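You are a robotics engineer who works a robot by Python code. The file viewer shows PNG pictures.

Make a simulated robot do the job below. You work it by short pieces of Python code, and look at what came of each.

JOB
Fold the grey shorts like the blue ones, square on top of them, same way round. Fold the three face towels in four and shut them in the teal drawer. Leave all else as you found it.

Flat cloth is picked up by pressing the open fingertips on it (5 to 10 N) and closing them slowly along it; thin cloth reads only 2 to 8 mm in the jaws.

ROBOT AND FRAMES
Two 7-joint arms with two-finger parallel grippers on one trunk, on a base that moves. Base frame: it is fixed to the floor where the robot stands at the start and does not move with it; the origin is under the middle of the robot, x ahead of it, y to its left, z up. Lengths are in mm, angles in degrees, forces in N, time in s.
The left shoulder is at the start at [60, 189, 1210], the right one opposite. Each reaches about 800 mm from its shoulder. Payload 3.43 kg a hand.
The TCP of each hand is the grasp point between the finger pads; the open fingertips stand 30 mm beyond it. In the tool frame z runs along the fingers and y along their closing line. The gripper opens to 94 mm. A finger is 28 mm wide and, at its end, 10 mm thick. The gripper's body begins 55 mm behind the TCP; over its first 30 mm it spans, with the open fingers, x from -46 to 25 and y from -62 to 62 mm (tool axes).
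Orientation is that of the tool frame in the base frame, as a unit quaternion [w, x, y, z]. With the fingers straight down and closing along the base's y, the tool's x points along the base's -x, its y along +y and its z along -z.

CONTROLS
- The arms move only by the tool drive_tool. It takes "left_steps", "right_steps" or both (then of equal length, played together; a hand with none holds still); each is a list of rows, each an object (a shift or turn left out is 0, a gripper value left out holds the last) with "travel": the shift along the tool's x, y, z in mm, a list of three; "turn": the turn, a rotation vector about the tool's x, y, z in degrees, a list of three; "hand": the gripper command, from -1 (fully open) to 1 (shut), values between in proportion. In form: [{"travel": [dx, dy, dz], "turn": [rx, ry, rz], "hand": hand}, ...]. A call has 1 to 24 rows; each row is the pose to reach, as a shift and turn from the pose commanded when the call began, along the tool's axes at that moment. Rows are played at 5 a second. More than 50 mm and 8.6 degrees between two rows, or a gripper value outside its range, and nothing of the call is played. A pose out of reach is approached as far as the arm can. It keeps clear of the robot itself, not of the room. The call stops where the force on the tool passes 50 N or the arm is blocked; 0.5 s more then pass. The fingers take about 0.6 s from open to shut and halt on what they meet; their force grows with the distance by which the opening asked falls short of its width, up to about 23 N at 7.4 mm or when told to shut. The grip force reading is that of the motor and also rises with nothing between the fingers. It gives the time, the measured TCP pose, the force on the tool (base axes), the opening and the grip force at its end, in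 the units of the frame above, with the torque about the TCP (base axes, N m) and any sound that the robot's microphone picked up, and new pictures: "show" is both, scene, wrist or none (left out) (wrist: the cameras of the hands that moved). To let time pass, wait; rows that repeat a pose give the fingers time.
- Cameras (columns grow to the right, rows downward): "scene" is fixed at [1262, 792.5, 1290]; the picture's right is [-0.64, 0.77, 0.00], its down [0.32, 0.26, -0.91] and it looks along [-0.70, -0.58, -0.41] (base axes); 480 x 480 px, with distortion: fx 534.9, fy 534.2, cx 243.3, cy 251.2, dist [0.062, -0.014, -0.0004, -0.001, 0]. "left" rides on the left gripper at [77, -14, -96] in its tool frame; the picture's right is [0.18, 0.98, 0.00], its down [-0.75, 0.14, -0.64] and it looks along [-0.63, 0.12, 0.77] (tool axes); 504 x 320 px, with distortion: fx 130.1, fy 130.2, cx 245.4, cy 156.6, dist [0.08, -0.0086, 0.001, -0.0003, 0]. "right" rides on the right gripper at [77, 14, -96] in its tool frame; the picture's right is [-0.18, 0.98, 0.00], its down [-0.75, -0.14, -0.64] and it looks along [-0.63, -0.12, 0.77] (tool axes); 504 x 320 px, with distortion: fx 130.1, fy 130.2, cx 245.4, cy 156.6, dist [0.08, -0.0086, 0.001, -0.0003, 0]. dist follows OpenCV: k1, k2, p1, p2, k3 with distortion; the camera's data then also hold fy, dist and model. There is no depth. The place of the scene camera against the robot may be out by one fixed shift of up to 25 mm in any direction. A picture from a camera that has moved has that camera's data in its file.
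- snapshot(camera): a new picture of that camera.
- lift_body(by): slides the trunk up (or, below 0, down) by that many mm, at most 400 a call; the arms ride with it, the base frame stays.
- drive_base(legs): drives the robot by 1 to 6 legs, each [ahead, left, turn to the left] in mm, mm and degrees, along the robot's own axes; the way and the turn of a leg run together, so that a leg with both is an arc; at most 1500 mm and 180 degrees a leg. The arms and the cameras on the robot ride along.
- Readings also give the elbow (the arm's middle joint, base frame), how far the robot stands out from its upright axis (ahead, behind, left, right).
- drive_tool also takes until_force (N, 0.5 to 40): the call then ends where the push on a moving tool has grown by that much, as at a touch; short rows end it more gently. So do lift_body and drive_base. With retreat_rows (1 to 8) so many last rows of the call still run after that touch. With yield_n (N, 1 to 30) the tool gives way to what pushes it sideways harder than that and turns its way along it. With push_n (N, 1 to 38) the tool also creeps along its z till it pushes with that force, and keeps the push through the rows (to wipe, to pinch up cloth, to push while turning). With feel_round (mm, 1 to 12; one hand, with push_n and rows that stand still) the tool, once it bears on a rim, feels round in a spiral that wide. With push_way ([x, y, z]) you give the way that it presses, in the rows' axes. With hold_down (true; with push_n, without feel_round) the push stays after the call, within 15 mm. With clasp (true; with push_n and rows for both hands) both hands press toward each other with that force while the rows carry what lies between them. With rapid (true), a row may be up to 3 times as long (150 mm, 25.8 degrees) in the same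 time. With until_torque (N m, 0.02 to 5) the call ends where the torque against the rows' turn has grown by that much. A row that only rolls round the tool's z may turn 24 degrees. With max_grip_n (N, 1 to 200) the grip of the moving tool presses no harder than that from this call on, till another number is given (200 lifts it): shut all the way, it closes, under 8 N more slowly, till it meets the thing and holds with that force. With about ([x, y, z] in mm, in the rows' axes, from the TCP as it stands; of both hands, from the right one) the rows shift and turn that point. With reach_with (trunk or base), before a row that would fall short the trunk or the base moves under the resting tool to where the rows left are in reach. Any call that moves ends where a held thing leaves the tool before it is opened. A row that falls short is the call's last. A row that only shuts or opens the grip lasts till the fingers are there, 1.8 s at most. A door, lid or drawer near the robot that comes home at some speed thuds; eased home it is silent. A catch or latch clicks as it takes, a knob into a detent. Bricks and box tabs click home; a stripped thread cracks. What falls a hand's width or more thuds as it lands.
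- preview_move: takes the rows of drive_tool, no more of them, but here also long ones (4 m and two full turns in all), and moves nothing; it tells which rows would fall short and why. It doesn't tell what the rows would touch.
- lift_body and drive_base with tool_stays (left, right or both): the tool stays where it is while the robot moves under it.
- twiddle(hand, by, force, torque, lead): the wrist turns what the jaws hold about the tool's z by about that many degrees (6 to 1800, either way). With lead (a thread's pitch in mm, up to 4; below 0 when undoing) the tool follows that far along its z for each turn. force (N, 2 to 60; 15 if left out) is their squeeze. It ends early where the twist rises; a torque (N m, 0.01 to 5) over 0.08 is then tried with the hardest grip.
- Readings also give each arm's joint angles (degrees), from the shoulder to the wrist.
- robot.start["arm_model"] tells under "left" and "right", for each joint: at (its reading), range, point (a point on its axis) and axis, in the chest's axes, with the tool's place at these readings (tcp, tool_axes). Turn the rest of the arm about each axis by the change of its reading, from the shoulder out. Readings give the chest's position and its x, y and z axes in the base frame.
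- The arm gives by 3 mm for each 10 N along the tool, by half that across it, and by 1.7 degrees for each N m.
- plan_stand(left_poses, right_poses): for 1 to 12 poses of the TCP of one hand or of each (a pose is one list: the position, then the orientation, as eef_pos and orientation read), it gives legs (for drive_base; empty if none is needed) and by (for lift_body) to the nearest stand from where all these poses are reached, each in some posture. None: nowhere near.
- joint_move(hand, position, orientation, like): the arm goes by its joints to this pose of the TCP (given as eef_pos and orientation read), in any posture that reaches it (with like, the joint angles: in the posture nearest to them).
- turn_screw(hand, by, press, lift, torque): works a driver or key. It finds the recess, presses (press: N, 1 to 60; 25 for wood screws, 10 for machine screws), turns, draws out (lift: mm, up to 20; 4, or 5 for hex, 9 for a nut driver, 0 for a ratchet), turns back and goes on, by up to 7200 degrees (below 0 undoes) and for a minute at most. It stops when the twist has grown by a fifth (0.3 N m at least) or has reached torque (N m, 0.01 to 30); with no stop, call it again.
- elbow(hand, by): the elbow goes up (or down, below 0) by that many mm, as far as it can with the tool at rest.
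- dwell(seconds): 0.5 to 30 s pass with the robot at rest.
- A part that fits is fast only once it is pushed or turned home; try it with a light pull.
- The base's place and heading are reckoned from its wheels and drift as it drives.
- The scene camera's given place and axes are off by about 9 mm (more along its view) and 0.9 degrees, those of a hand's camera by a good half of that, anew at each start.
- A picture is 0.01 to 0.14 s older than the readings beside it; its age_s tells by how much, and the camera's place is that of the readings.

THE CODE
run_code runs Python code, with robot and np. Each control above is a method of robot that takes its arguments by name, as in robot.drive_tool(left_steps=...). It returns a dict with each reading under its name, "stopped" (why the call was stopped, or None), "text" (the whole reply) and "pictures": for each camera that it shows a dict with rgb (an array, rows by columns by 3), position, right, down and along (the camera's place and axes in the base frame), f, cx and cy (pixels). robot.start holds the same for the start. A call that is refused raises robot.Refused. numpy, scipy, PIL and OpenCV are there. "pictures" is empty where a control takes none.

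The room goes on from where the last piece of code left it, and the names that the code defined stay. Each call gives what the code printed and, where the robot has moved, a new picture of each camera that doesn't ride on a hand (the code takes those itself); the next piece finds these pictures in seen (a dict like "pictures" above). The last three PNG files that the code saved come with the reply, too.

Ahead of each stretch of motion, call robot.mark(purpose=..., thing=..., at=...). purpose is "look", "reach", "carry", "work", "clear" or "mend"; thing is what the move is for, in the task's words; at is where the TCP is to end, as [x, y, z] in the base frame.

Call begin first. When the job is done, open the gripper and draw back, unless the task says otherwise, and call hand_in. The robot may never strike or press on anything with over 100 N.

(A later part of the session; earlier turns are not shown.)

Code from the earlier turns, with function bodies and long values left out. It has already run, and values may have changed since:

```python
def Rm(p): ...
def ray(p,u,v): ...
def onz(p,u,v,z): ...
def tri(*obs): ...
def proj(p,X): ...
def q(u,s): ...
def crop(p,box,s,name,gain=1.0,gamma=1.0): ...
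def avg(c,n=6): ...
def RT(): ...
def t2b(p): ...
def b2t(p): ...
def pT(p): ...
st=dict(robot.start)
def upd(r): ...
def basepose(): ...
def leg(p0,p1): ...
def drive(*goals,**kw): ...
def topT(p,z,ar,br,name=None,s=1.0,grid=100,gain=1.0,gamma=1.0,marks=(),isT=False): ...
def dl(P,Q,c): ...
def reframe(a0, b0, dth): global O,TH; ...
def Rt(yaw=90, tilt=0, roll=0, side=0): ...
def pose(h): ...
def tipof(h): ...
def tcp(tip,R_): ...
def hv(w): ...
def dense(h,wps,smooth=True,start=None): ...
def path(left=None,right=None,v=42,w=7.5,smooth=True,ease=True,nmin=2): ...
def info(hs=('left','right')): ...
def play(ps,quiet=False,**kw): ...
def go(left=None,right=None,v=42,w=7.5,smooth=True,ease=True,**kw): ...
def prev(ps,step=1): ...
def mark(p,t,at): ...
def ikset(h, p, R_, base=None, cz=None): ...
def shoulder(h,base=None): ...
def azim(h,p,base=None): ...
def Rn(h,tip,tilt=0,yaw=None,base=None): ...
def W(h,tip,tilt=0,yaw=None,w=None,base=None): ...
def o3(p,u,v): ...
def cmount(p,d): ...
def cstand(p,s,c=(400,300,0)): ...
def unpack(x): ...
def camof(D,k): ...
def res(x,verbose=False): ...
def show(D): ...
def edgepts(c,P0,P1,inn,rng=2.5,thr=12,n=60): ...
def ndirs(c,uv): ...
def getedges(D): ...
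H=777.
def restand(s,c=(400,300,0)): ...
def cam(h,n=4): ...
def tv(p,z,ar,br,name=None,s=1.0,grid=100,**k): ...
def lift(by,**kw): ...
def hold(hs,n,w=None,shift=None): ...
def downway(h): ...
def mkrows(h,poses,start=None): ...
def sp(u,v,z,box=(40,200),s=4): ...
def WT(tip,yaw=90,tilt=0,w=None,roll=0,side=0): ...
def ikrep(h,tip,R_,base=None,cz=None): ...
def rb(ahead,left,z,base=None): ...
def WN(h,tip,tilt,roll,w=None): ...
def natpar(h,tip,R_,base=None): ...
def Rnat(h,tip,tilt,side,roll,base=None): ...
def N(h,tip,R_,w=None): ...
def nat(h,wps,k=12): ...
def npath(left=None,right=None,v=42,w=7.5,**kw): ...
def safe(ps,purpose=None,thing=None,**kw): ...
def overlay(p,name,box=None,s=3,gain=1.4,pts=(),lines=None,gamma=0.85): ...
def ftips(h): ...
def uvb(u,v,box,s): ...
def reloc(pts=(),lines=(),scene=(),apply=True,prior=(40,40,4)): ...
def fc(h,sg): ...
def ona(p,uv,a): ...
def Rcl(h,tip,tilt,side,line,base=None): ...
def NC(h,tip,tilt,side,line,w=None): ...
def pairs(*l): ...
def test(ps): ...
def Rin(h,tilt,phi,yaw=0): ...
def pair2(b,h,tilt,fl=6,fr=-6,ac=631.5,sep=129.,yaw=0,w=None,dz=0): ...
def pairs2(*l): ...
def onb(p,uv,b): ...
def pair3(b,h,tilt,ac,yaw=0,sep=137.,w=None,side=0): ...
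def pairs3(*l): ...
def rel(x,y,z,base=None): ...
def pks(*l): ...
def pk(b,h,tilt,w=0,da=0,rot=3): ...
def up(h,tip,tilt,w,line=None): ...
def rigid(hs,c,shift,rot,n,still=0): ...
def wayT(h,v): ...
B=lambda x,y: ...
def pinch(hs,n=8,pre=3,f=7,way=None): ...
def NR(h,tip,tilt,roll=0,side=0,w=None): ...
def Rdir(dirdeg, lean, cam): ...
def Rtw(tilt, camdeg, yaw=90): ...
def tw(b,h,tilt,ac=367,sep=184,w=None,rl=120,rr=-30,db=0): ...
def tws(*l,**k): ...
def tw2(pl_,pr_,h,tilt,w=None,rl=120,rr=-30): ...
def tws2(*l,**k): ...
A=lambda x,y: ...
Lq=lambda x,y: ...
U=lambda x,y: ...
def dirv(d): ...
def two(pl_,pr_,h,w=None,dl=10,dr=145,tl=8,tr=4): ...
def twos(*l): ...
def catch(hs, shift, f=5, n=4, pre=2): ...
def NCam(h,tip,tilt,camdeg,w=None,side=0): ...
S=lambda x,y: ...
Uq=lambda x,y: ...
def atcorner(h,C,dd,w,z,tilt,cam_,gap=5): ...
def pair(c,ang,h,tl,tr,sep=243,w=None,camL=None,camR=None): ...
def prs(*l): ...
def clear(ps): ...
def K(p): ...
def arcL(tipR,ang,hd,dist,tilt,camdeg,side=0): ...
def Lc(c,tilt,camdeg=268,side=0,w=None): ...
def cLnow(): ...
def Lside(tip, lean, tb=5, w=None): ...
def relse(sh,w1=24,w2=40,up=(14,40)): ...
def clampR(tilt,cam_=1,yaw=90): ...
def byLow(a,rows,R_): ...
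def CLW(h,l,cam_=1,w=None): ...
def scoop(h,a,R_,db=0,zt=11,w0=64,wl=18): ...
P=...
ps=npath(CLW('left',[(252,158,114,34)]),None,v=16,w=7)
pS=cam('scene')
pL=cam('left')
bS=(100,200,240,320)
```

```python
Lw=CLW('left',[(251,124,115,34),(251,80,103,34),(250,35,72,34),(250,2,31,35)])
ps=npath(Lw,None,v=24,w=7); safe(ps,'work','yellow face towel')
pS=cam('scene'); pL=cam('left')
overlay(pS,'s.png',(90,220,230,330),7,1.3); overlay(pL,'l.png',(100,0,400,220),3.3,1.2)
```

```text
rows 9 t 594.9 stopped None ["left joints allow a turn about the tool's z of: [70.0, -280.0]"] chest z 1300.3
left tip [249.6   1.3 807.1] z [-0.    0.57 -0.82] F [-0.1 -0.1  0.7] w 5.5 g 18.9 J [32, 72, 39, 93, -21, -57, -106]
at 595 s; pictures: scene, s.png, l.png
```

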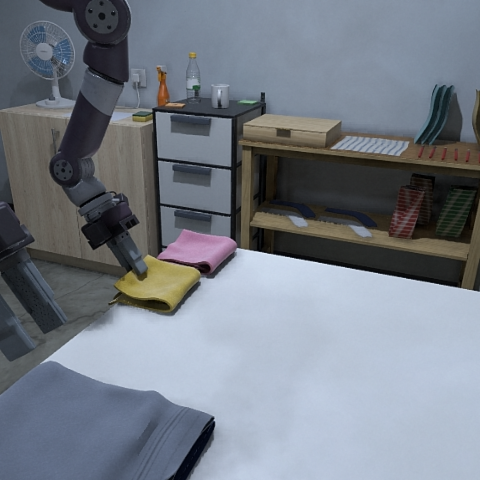

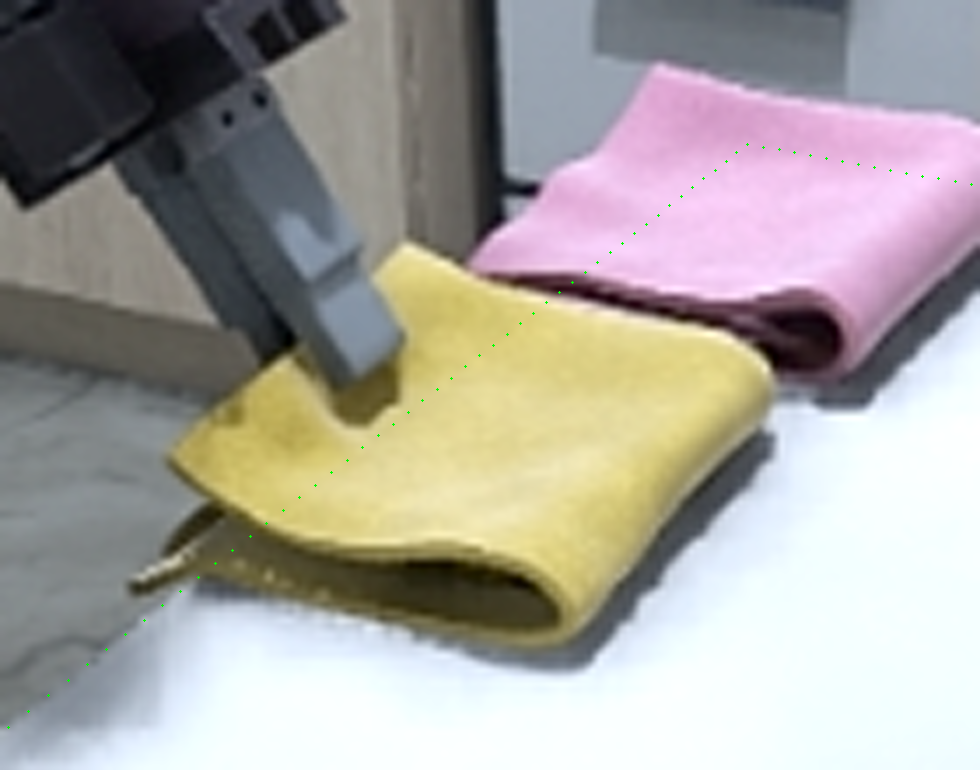

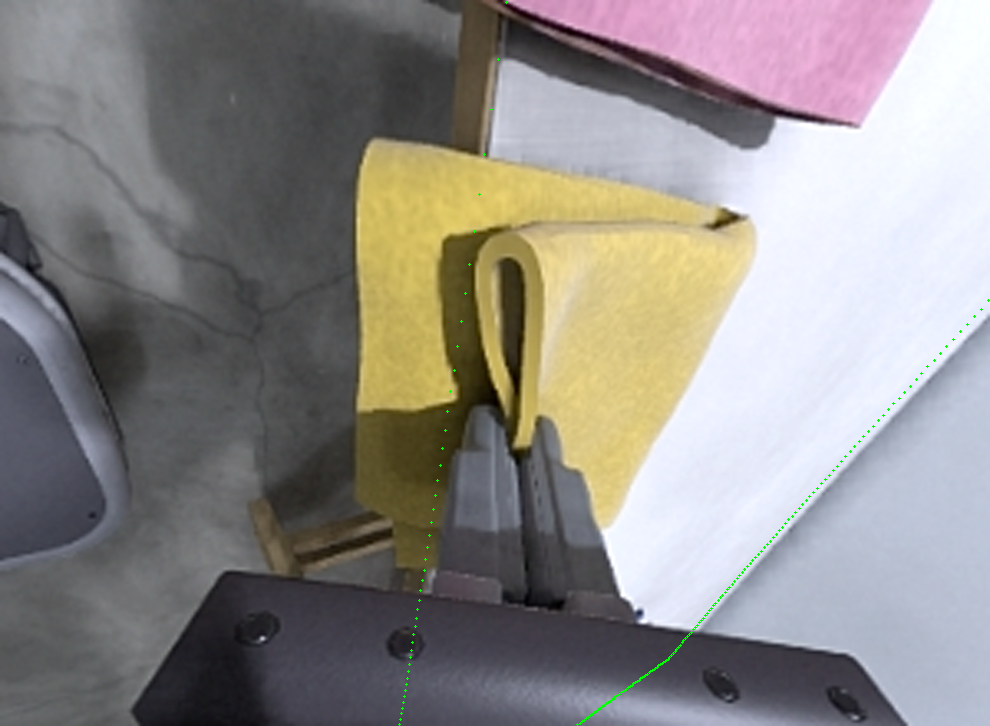

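```python
tv(pL,H+0,(130,380),(-80,160),'t.png',3.5,25,gain=1.2)
bS=(90,220,230,330); bL=(100,0,400,220)
print('outer corner',tri((pS,*uvb(130,588,bS,7)),(pL,*uvb(397,568,bL,3.3))))
print('inner corner',tri((pS,*uvb(165,552,bS,7)),(pL,*uvb(357,498,bL,3.3))))
for z in (H-10,H,H+10): print(z,onz(pL,*uvb(370,142,bL,3.3),z).round(),onz(pL,*uvb(358,330,bL,3.3),z).round())
print('top corner',ona(pS,uvb(168,460,bS,7),316))
```

```text
outer corner (array([333.4, -14.5, 775.5]), [0.0, 0.0])
inner corner (array([295.2, -30.1, 763.2]), [0.7, 0.7])
767.0 [181. -27. 767.] [225. -31. 767.]
777.0 [181. -32. 777.] [221. -35. 777.]
787.0 [180. -36. 787.] [217. -39. 787.]
top corner [316. -12. 806.]
at 595 s; pictures: t.png
```

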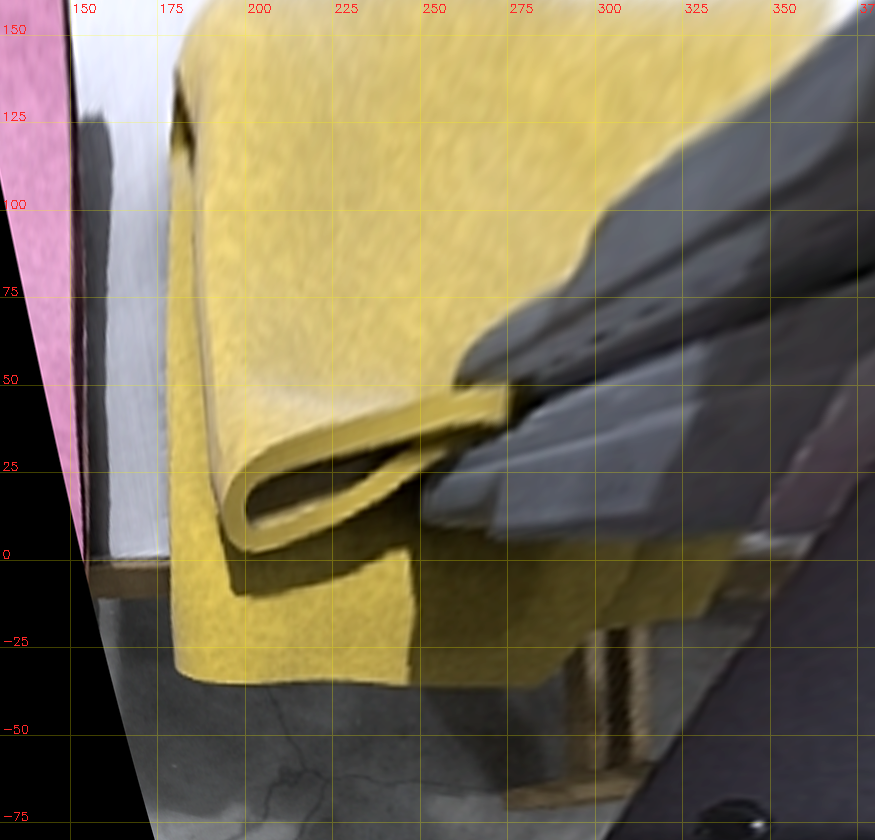

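```python
for hd in (135,125,145):
  for c_ in (-1,1):
    Rr=clampR(55,c_,hd); yv=Rr.apply([0,1,0]); yv=yv*np.sign(yv[2]); u=dirv(hd)
    low=np.array([283,-28,H-30.])
    Rw=[NCam('right',(560,70,915),36,280-40*c_*0.6,50),N('right',low-u*50+yv*31+[40,0,60],clampR(50,c_,hd-5),60),N('right',low-u*42+yv*31,Rr,62),N('right',low+yv*31,Rr,62)]
    Lw=CLW('left',[(250,22,58,34),(250,45,80,34),(250,58,90,34),(250,58,90,34)])
    ps=npath(Lw,Rw,v=36,w=8); print(hd,c_,len(ps['left']),round(clear(ps)),test(ps)[:170])
```

```text
135 -1 22 132 right hand would fall short: row 18, 19, 20, 21, 22 (row 18: the arm would meet the robot's body; short by 31.0 mm and 7.0 degrees; the last pose is in reach with the tru
135 1 17 132 right hand would fall short: row 13, 14, 15, 16, 17 (row 13: the arm would meet the robot's body; short by 35.0 mm and 3.0 degrees; the last pose is in reach with the tru
125 -1 21 132 right hand would fall short: row 15, 16, 17, 18, 19, 20, 21 (row 15: the arm would meet the robot's body; short by 22.0 mm and 8.0 degrees; the last pose is in reach with
125 1 17 132 right hand would fall short: row 12, 13, 14, 15, 16, 17 (row 12: the arm would meet the robot's body; short by 36.0 mm and 5.0 degrees; the last pose is in reach with the
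145 -1 23 132 right hand would fall short: row 20, 21, 22, 23 (row 20: the arm would meet the robot's body; short by 12.0 mm and 1.0 degrees; the last pose is in reach with the trunk m
145 1 17 132 right hand would fall short: row 14, 15, 16, 17 (row 14: the arm would meet the robot's body; short by 12.0 mm and 1.0 degrees; the last pose is in reach with the trunk m
at 595 s; pictures: scene
```

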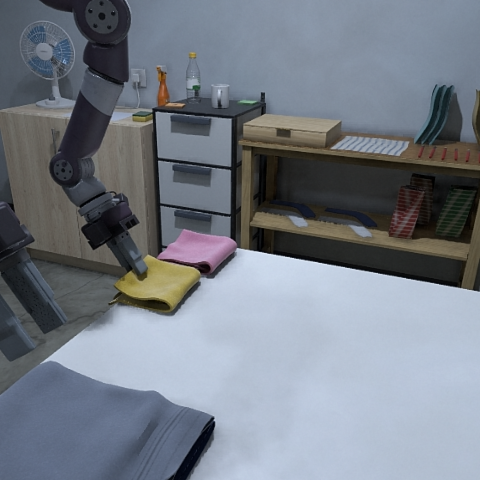

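```python
mark('mend','yellow face towel',(283,-28,800))
ps=npath(CLW('left',[(250,24,60,34),(250,58,90,34)]),None,v=26,w=7); play(ps,quiet=True)
drive((445,-450,90),tool_stays='left'); info()
for hd in (135,):
  for c_ in (-1,1):
    Rr=clampR(55,c_,hd); yv=Rr.apply([0,1,0]); yv=yv*np.sign(yv[2]); u=dirv(hd)
    low=np.array([283,-28,H-30.])
    Rw=[NCam('right',(490,20,905),38,290-30*c_,50),N('right',low-u*50+yv*31+[30,0,55],clampR(51,c_,hd-3),60),N('right',low-u*42+yv*31,Rr,62),N('right',low+yv*31,Rr,62)]
    ps=npath(None,Rw,v=36,w=8); print(hd,c_,len(ps['right']),test(ps)[:170])
```

```text
legs [[-8.140e+01  1.067e+02  1.000e-01]] stopped None base [ 448.  -447.    90.3]
left tip [252.   61.2 866.7] z [ 0.    0.56 -0.83] F [-0.3 -0.   0.6] w 5.4 g 18.8 J [1, 62, 30, 91, -2, -38, -90]
right tip [593.3 110.9 975.2] z [-0.04  0.54 -0.84] F [-1.5 -0.8  0.4] w 43.7 g 0.1 J [-5, 16, 89, 40, -9, 1, 3]
135 -1 19 every row is in reach
135 1 15 every row is in reach
at 600 s; pictures: scene
```

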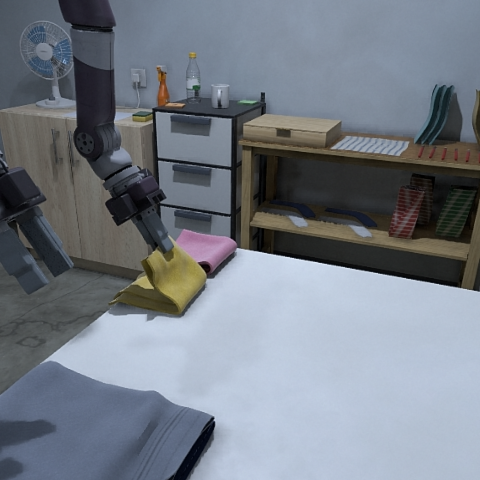

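```python
c_=1; hd=135
Rr=clampR(55,c_,hd); yv=Rr.apply([0,1,0]); yv=yv*np.sign(yv[2]); u=dirv(hd)
Rw=[NCam('right',(490,20,905),38,260,50),N('right',low-u*50+yv*31+[30,0,55],clampR(51,c_,hd-3),60),N('right',low-u*42+yv*31,Rr,62)]
ps=npath(None,Rw,v=36,w=8); safe(ps,'mend','yellow face towel')
pS=cam('scene'); pL=cam('left'); pR=cam('right')
overlay(pR,'r.png',(150,30,350,210),5,1.2); tv(pL,H+0,(130,380),(-80,160),'t.png',3.5,25,gain=1.2); overlay(pS,'s.png',(70,230,210,340),7,1.3,pts=ftips('right'))
```

```text
rows 14 t 603.1 stopped stopped in row 14 (right hand): the arm was blocked (forearm on the robot's body); the commanded pose is now the measured one ["right joints allow a turn about the tool's z of: [80.0, -260.0]", 'the right forearm leant on something, up to 42 N', 'hardest press of base, trunk or arm so far: 39 N', 'stops so far: 1', "stopped in row 14 (right hand): the arm was blocked (forearm on the robot's body); the commanded pose is now the measured one"] chest z 1303.6
right tip [315.1 -45.8 800. ] z [-0.55  0.59 -0.6 ] F [-1.2 -0.3 -0.1] w 61.7 g 0.2 J [-43, 71, 71, 32, 0, -48, 90]
at 603 s; hardest press of base, trunk or arm so far: 39 N; pictures: scene, r.png, t.png, s.png
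```

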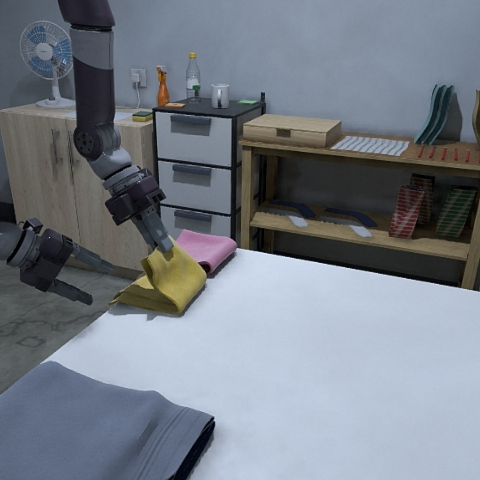

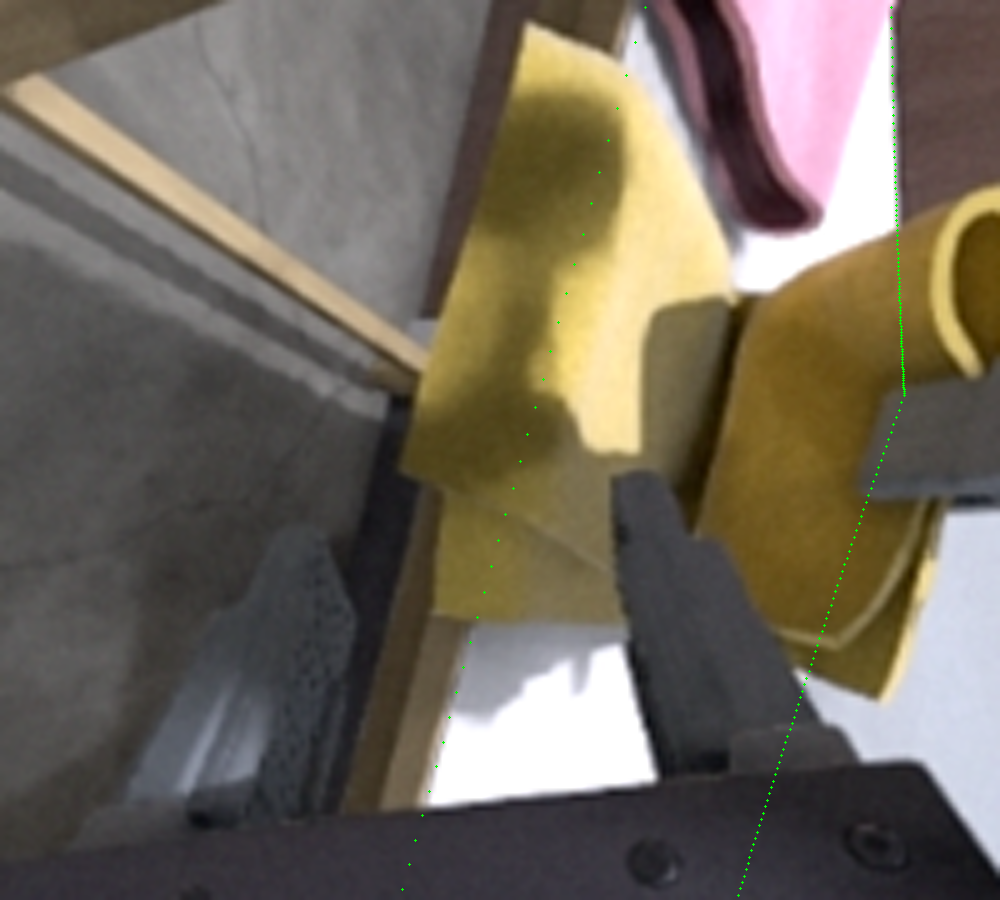

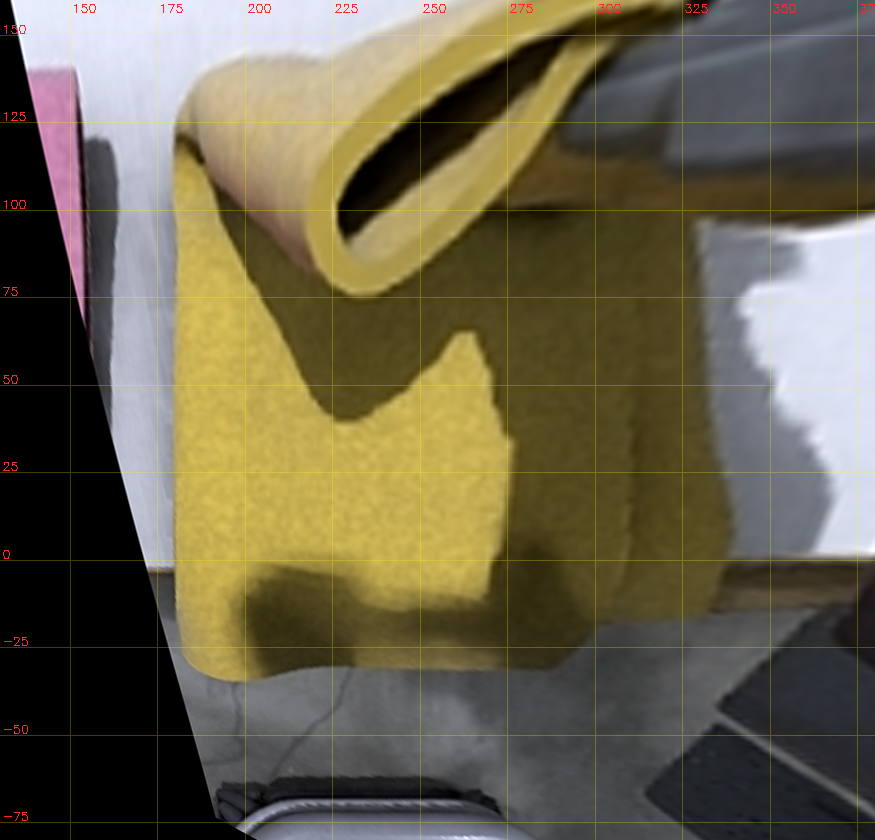

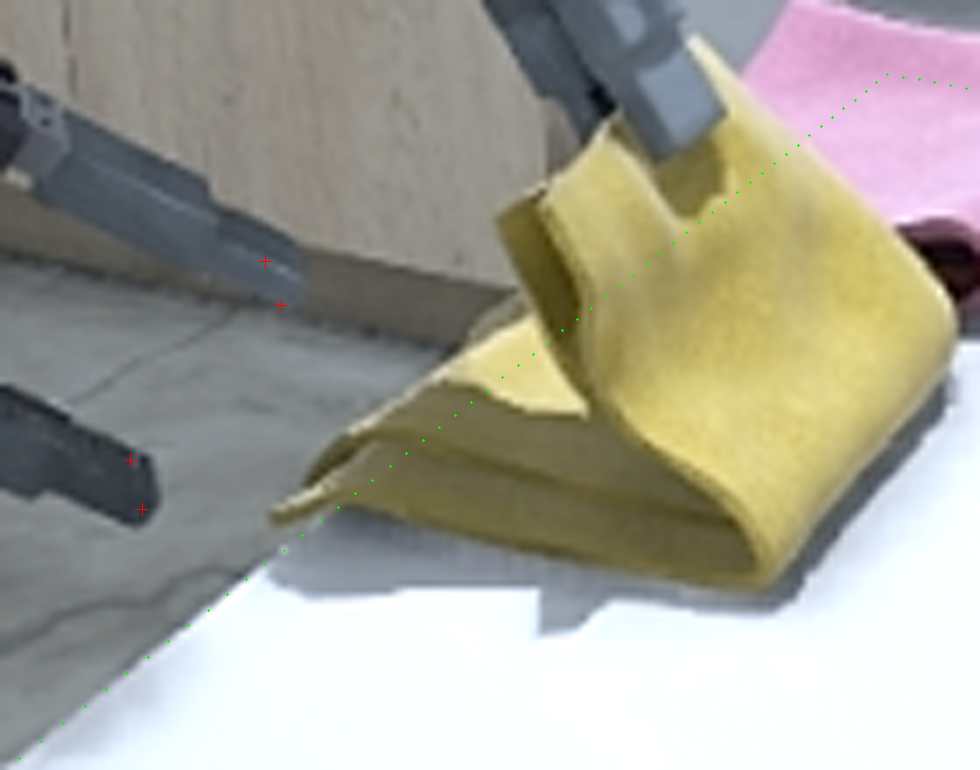

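```python
print([k for k in st.keys()])
am=robot.start['arm_model']; import json; print(json.dumps(am['right'])[:1500])
print(st['right_elbow'] if 'right_elbow' in st else None)
```

```text
['stopped', 'text', 'time_s', 'left_eef_pos', 'left_orientation', 'left_contact_force', 'left_wrist_torque', 'left_gripper_width', 'left_grip_force', 'left_joint angles', 'left_elbow', 'right_eef_pos', 'right_orientation', 'right_contact_force', 'right_wrist_torque', 'right_gripper_width', 'right_grip_force', 'right_joint angles', 'right_elbow', 'trunk travel left (down, up)', 'robot x, y, heading', 'stands out', 'chest position', 'chest axes', 'pictures', 'arm_model', 'cut short', "left joints allow a turn about the tool's z of", "right joints allow a turn about the tool's z of", 'left_mean force', 'right_mean force', 'the left forearm leant on something, up to 16 N', 'right hand out of reach, approached as far as the arm can', 'stopped in row 7 (left hand)', 'stopped in row 4 (right hand)', 'stopped in row 11 (left hand)', 'stopped in row 3 (right hand)', 'the right forearm leant on something, up to 42 N', 'hardest press of base, trunk or arm so far', 'stops so far', 'stopped in row 14 (right hand)']
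{"at": [-36.54, 23.22, 22.02, 106.5, 0.15, 28.66, 36.68], "range": [[-129.0, 129.0], [-18.0, 155.0], [-26.0, 95.0], [2.0, 147.0], [-164.0, 164.0], [-115.0, 55.0], [-172.0, 172.0]], "point": [[58.6, -190.6, -99.8], [58.5, -190.7, 0.2], [108.6, -153.7, 146.2], [218.7, -72.2, 233.6], [276.2, -29.5, 173.9], [346.4, 22.6, 12.1], [346.0, 22.5, -57.9]], "axis": [[0.0012, 0.0016, -1.0], [-0.5954, 0.8034, 0.0005], [-0.5954, 0.8034, 0.0005], [-0.5954, 0.8034, 0.0005], [0.3815, 0.2833, -0.8799], [-0.5936, 0.8047, 0.0017], [-0.0052, -0.0017, -1.0]], "slides": [false, false, false, false, false, false, false], "tcp": [345.3, 22.3, -192.9], "tool_axes": [[-1.0, 0.0046, 0.0051], [0.0046, 1.0, -0.0017], [-0.0052, -0.0017, -1.0]]}
[975.9, -73.1, 1207.0]
at 603 s; hardest press of base, trunk or arm so far: 39 N; pictures: none, as the robot has not moved
```

```python
overlay(pL,'l.png',None,2,1.6,lines=[]); overlay(pR,'r.png',None,2,1.6,lines=[])
print(st['stands out'],st['chest position'],basepose())
def links(h,J=None,base=None):
    J=np.array(st[h+'_joint angles'] if J is None else J,float); sg=1 if h=='left' else -1
    az=np.radians(J[0]*sg); a=np.radians([J[1],J[1]+J[2]+12.2,J[1]+J[2]+J[3]-7.4]); L=[158.7,162.5,272.7]
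    r=np.r_[0,np.cumsum(L*np.sin(a))]; z=np.r_[0,np.cumsum(L*np.cos(a))]
    return np.c_[60+r*np.cos(az),189*sg+r*np.sin(az),z].round()
print(links('right')); print(links('left'))
p_,R_=pose('right'); o=ikset('right',p_,R_)
for J in o[::4]: print(J.round(),links('right',J)[2])
print(b2t(st['right_elbow']))
```

```text
[520.0, 250.0, 300.0, 280.0] [998.0, -293.4, 1303.6] [ 448.12865463 -446.95537372   90.25838442]
[[  60. -189.    0.]
 [ 170.  -86.   51.]
 [ 220.  -39.  -97.]
 [ 264.    2. -363.]]
[[  60.  189.    0.]
 [ 200.  191.   74.]
 [ 357.  194.   31.]
 [ 377.  195. -241.]]
[ -43.   72.   71.   32. -179.   48.  -90.] [220. -38. -98.]
[ -43.   78.   50.   55. -179.   56.  -90.] [248. -11. -92.]
[ -43.   84.   35.   68. -179.   61.  -90.] [263.   3. -91.]
[ -43.   90.   22.   78. -179.   64.  -90.] [273.  12. -92.]
[ -43.   96.   10.   86. -179.   65.  -90.] [279.  18. -92.]
[ -43.  102.   -3.   94. -179.   66.  -90.] [283.  22. -93.]
[ -43.  108.  -15.  100. -179.   67.  -90.] [283.  22. -93.]
[ 485.16981851 -229.10847294 1207.        ]
at 603 s; hardest press of base, trunk or arm so far: 39 N; pictures: l.png, r.png
```

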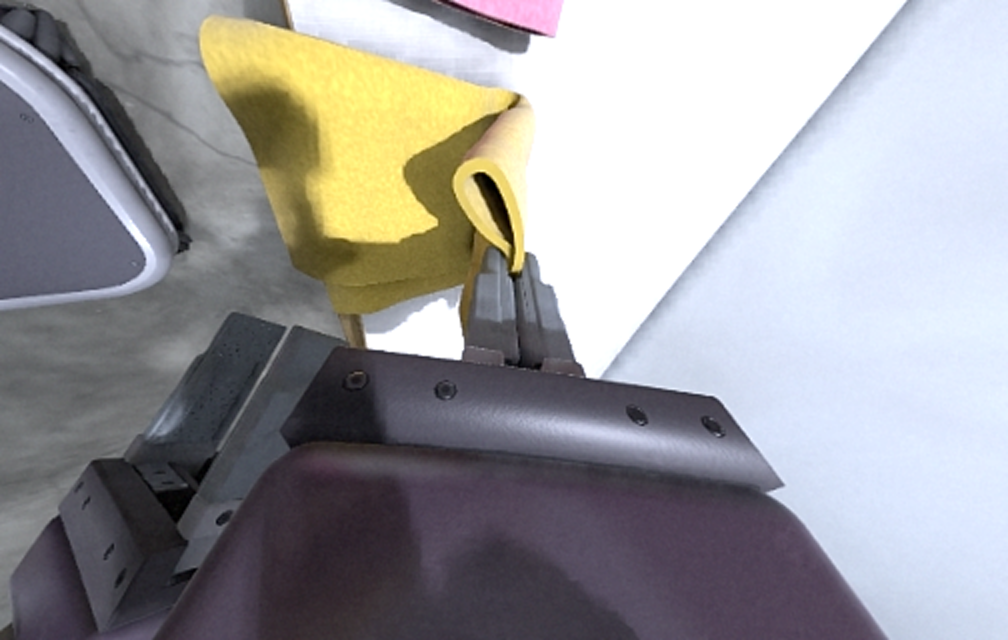

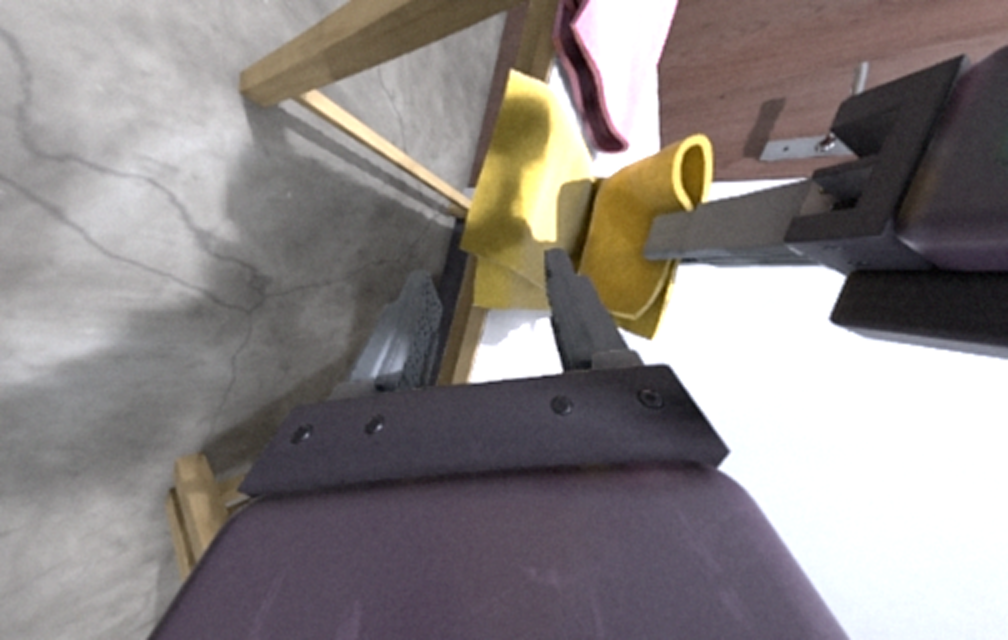

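```python
bR=(150,30,350,210); bS=(70,230,210,340)
print('inner',tri((pR,*uvb(400,470,bR,5)),(pS,*uvb(305,487,bS,7))),tri((pR,*uvb(400,470,bR,5)),(pL,*uvb(293,268,(0,0),2))))
print('outer',tri((pR,*uvb(432,615,bR,5)),(pS,*uvb(270,520,bS,7))),tri((pR,*uvb(432,615,bR,5)),(pL,*uvb(335,314,(0,0),2))))
def jmove(h,tip,R_,j3=20):
    p=tcp(tip,R_); o=ikset(h,p,R_); J=o[np.argmin(abs(o[:,2]-j3))]; cur=np.array(st[h+'_joint angles'],float)
    like=list(J[:4])+[cur[4],cur[5]-( (J[1]+J[2]+J[3])-(cur[1]+cur[2]+cur[3])),cur[6]]
    x,y,z,w=(RT()*R_).as_quat()
    r=upd(robot.joint_move(hand=h,position=[float(v) for v in t2b(p)],orientation=[w,x,y,z],like=[float(v) for v in like]))
    print(np.round(like),r['stopped'],[l for l in r['text'].split('\n') if 'leant' in l or 'press' in l]); info([h]); return r
mark('mend','yellow face towel',(315,-46,800))
jmove('right',tipof('right')+[0,0,2],Rr,18); print(links('right'))
```

```text
inner (array([296.7, -31. , 761.3]), [1.1, 1.1]) (array([297.7, -32.1, 761.4]), [0.1, 0.1])
outer (array([333.2, -15.9, 773.4]), [1.2, 1.2]) (array([334.5, -16.7, 773.6]), [0.7, 0.7])
[-42.  93.  17.  81.   0. -65.  90.] None ['the right forearm leant on something, up to 22 N', 'hardest press of base, trunk or arm so far: 39 N']
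right tip [314.8 -46.3 801.6] z [-0.57  0.58 -0.58] F [-1.4 -0.1  0. ] w 61.7 g 0.2 J [-42, 72, 70, 35, -3, -51, 90]
[[  60. -189.    0.]
 [ 172.  -88.   50.]
 [ 226.  -40.  -95.]
 [ 265.   -4. -362.]]
at 605 s; hardest press of base, trunk or arm so far: 39 N; pictures: scene
```

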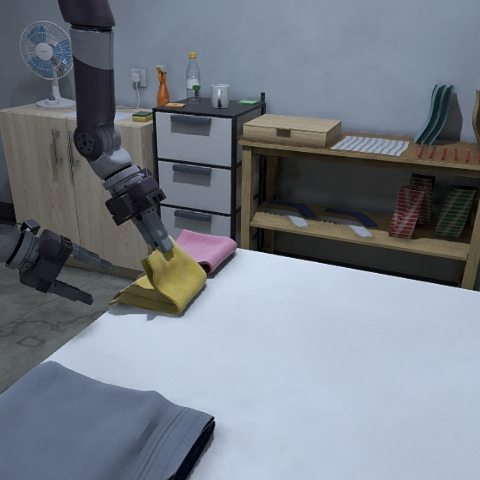

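```python
r=upd(robot.elbow(hand='right',by=20)); print([l for l in r['text'].split('\n') if not l.startswith(('left_','right_'))]); info(['right']); print(links('right'))
```

```text
['time_s: 606.7', 'trunk travel left (down, up): [-870.0, 120.0]', 'robot x, y, heading: [1000.5, -292.6, 106.3]', 'stands out: [520.0, 250.0, 300.0, 280.0]', 'chest position: [998.0, -293.3, 1297.9]', 'chest axes: [[-0.2784, 0.9604, -0.0018], [-0.9605, -0.2785, -0.0009], [-0.0013, 0.0015, 1.0]]', 'hardest press of base, trunk or arm so far: 39 N', 'stops so far: 1']
right tip [314.8 -46.2 801.4] z [-0.57  0.58 -0.58] F [-1.2 -0.1 -0.2] w 61.7 g 0.2 J [-42, 72, 65, 42, -3, -53, 90]
[[  60. -189.    0.]
 [ 172.  -88.   49.]
 [ 234.  -32.  -91.]
 [ 265.   -4. -360.]]
at 607 s; hardest press of base, trunk or arm so far: 39 N; pictures: scene
```

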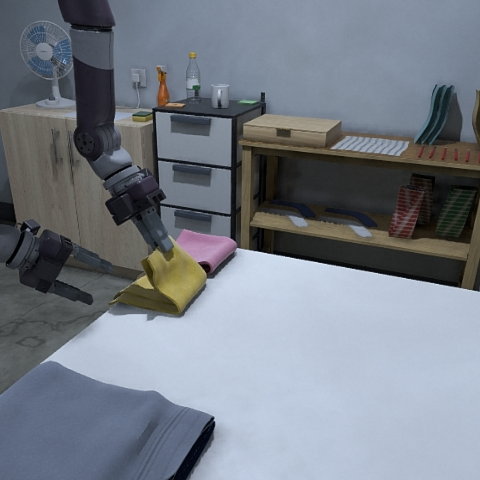

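```python
drive((448,-502,90.2),tool_stays='both'); info(); print(links('right'))
pS=cam('scene'); pL=cam('left'); pR=cam('right')
overlay(pR,'r.png',bR,5,1.2,pts=[(297,-31,761.4),(333.5,-16,773.5)])
```

```text
legs [[-55.1   0.4  -0.1]] stopped None base [ 444.9 -506.8   90.1]
left tip [252.5  61.3 867.2] z [ 0.01  0.56 -0.83] F [-0.3 -0.2  0.7] w 5.4 g 19.1 J [1, 66, 26, 82, -2, -27, -89]
right tip [315.5 -45.8 801.7] z [-0.58  0.58 -0.58] F [-1.4 -0.4  0.1] w 61.7 g 0.1 J [-35, 76, 58, 38, -11, -46, 92]
[[  60. -189.    0.]
 [ 186. -100.   38.]
 [ 260.  -48.  -97.]
 [ 321.   -6. -360.]]
at 609 s; hardest press of base, trunk or arm so far: 39 N; pictures: scene, r.png
```

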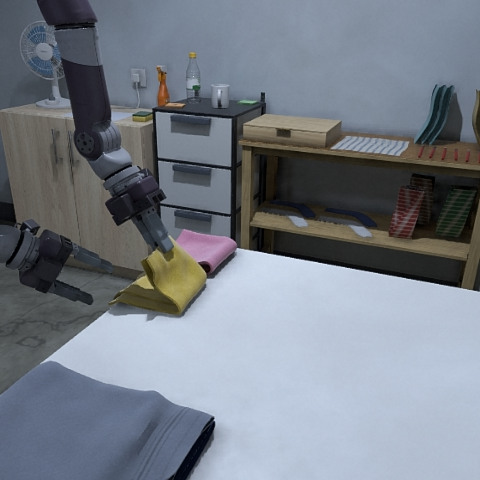

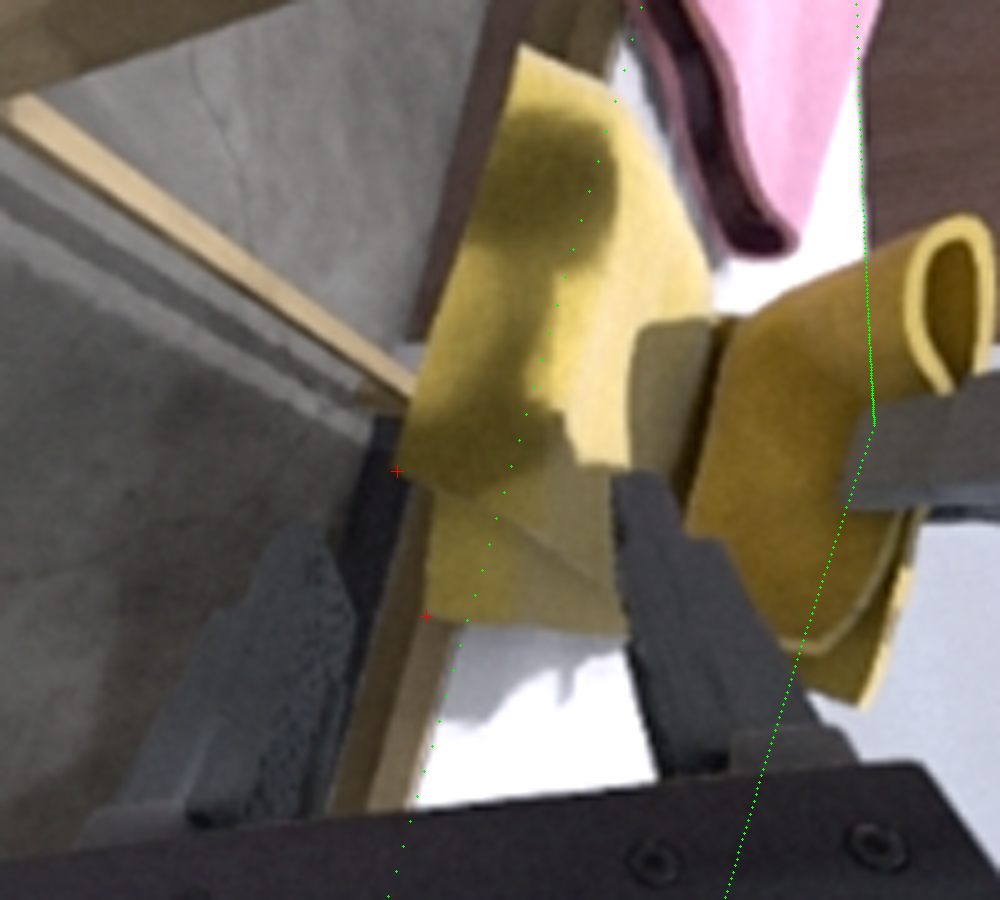

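```python
p_,R_=pose('right'); yv=R_.apply([0,1,0]); yv=yv*np.sign(yv[2])
L=[((316,-55,H-22),62),((303,-42,H-33),64),((284,-23,H-32),64),((285,-25,H-20),52),((286,-28,H-9),38),((286,-30,H-2),26),((287,-31,H+1),17)]
ps={'right':[(tcp(np.array(x,float)+yv*w/2,R_),R_,hv(w)) for x,w in L]}
safe(ps,'mend','yellow face towel'); print(links('right')[2])
pS=cam('scene'); pL=cam('left'); pR=cam('right')
overlay(pR,'r.png',bR,5,1.2,lines=[]); overlay(pS,'s.png',(70,230,210,340),7,1.3,lines=[]); overlay(pL,'l.png',(90,0,260,200),5,1.4,lines=[])
```

```text
rows 7 t 610.6 stopped None ["right joints allow a turn about the tool's z of: [80.0, -260.0]", 'hardest press of base, trunk or arm so far: 39 N', 'stops so far: 1'] chest z 1298.0
right tip [283.2 -27.6 785. ] z [-0.58  0.57 -0.58] F [-1.3 -0.2 -0.1] w 17.5 g 0.0 J [-38, 86, 48, 31, -10, -40, 93]
[ 257.  -37. -124.]
at 611 s; hardest press of base, trunk or arm so far: 39 N; pictures: scene, r.png, s.png, l.png
```

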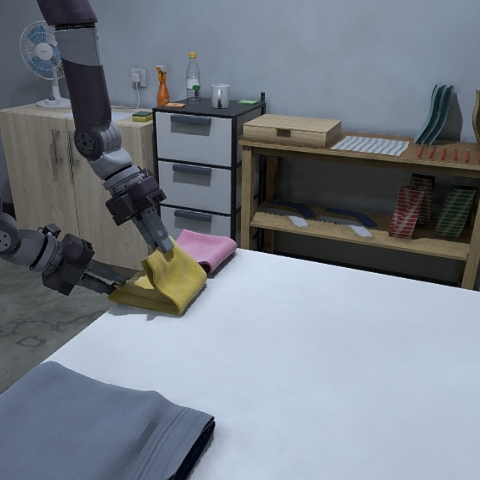

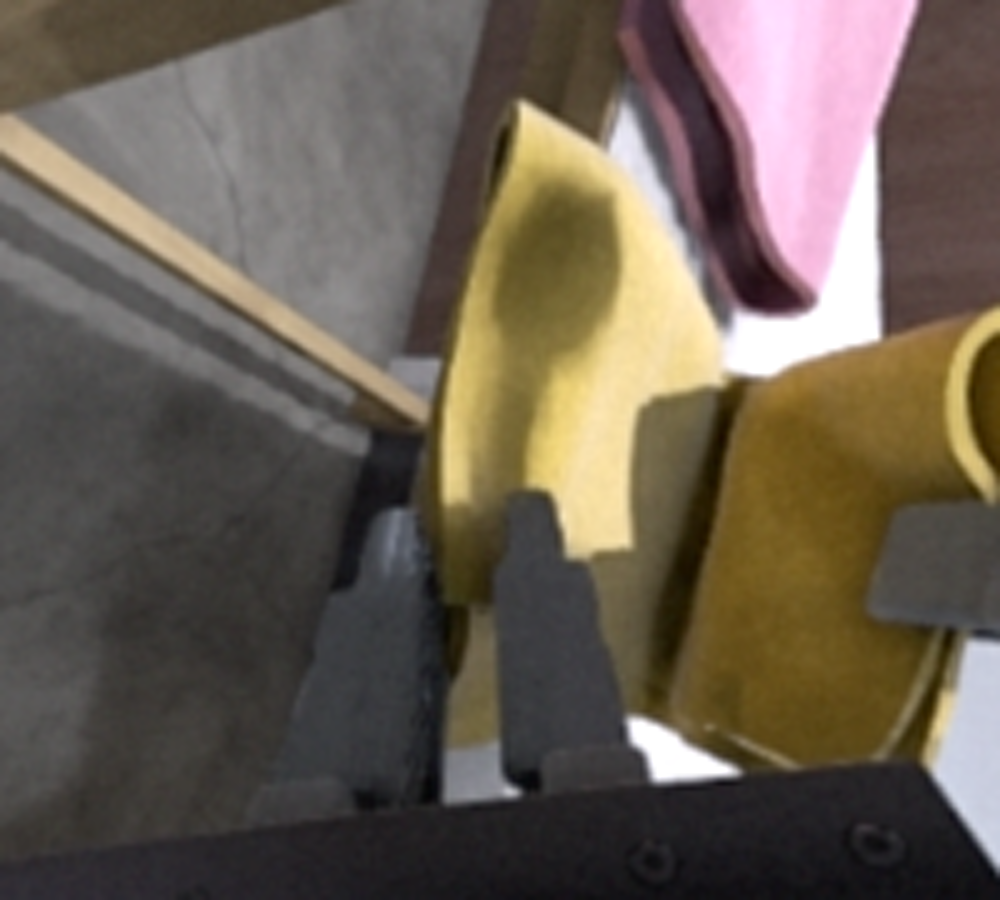

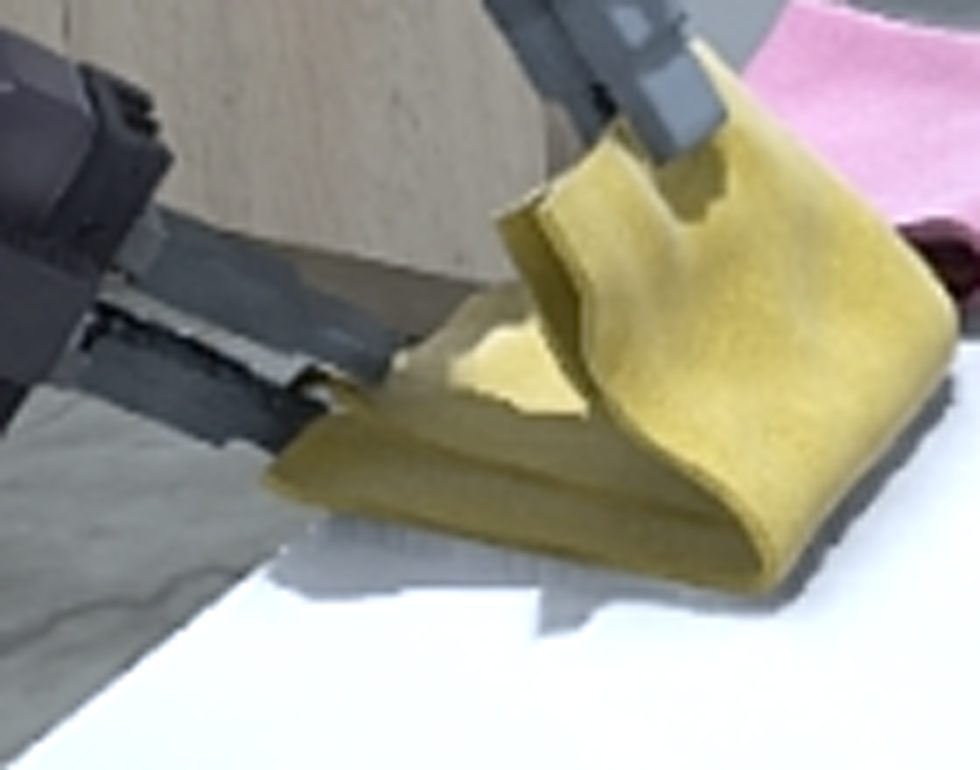

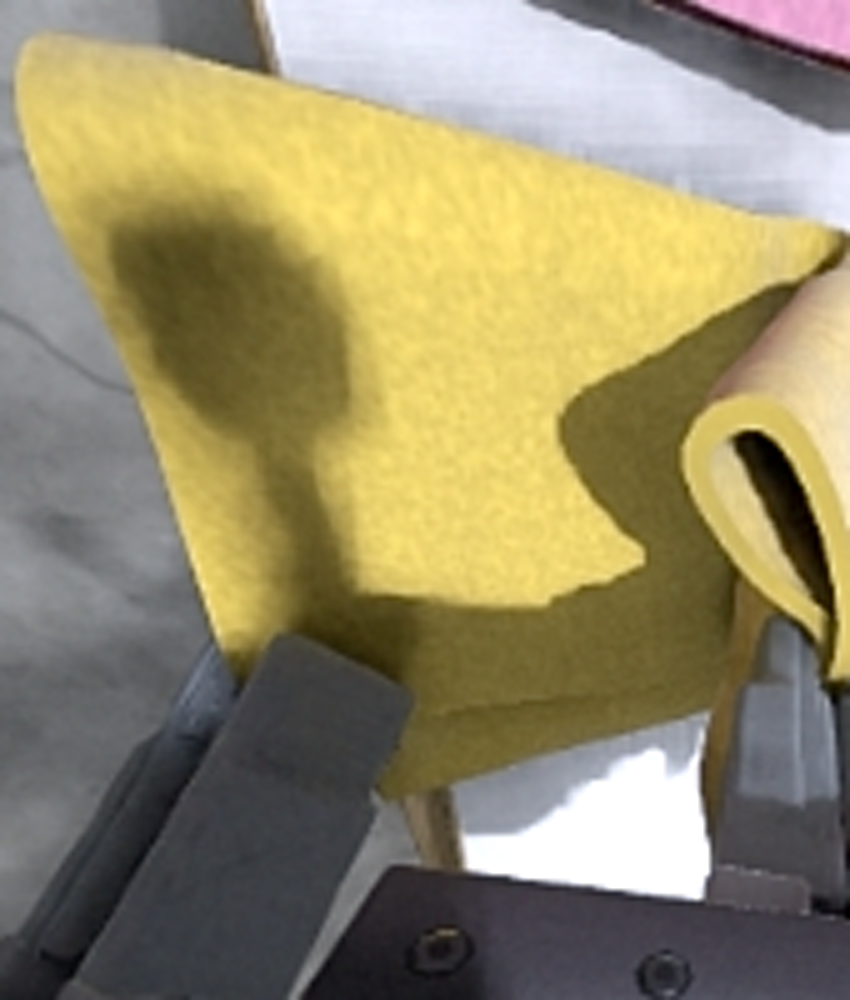

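```python
ps=hold(['right'],2,None,{'right':(0,-5,8)}); play(ps,quiet=True)
pS=cam('scene'); pR=cam('right')
overlay(pR,'r.png',(190,90,290,190),9,1.3,lines=[]); overlay(pS,'s.png',(90,265,160,320),13,1.5,lines=[])
```

```text
at 612 s; hardest press of base, trunk or arm so far: 39 N; pictures: scene, r.png, s.png
```

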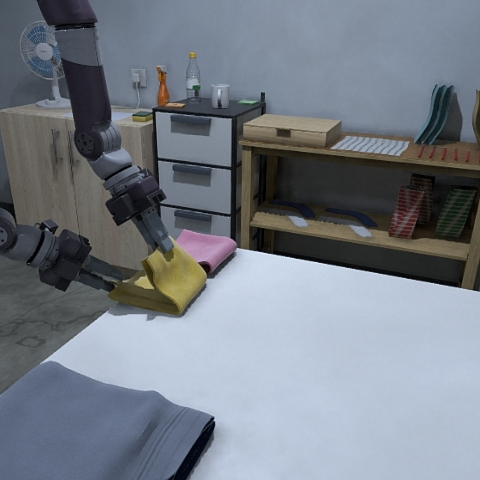

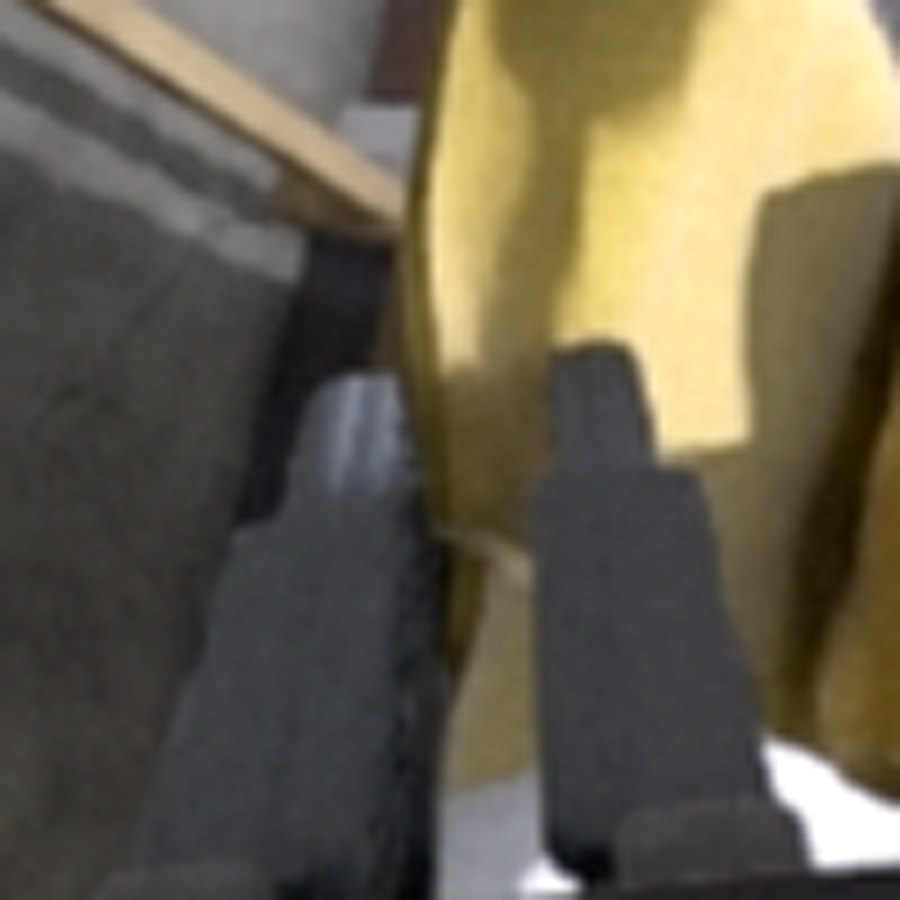

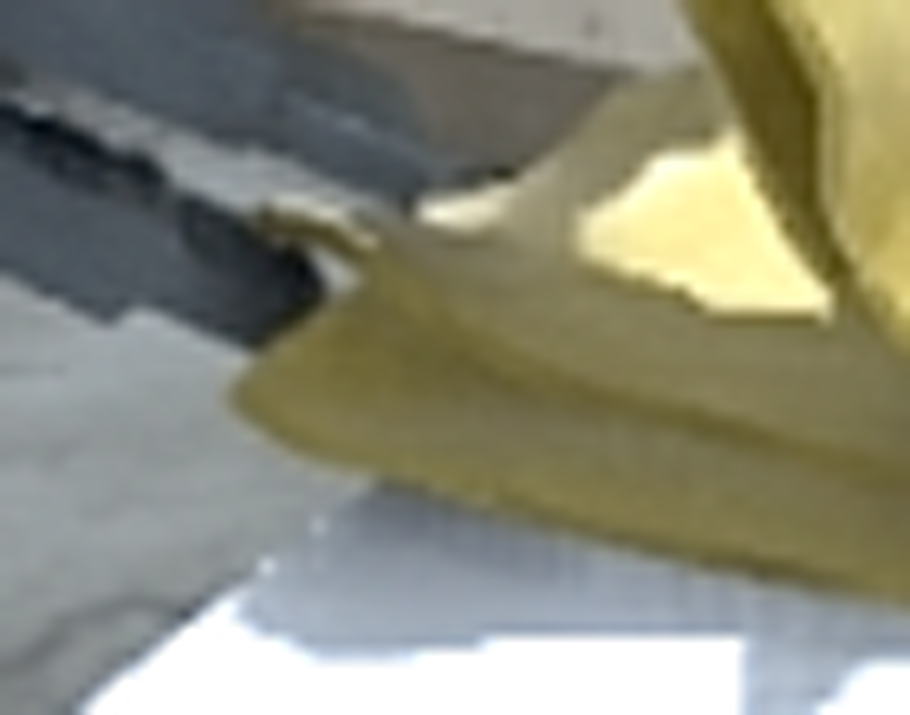

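```python
p_,R_=pose('right'); yv=R_.apply([0,1,0]); yv=yv*np.sign(yv[2]); u=dirv(135)
play({'right':[(p_-yv*4+R_.apply([0,0,2]),R_,hv(17)),(p_-yv*4+R_.apply([0,0,2]),R_,1.0)]})
pS=cam('scene'); pR=cam('right')
overlay(pR,'r.png',(190,90,290,190),9,1.3,lines=[]); overlay(pS,'s.png',(90,265,160,320),13,1.5,lines=[])
```

```text
rows 2 t 612.2 stopped None ["right joints allow a turn about the tool's z of: [80.0, -260.0]", 'hardest press of base, trunk or arm so far: 39 N', 'stops so far: 1'] chest z 1298.0
right tip [284.1 -33.2 788.4] z [-0.58  0.57 -0.58] F [-1.1 -0.3  0.1] w 3.6 g 22.1 J [-38, 84, 50, 32, -9, -41, 93]
at 612 s; hardest press of base, trunk or arm so far: 39 N; pictures: scene, r.png, s.png
```

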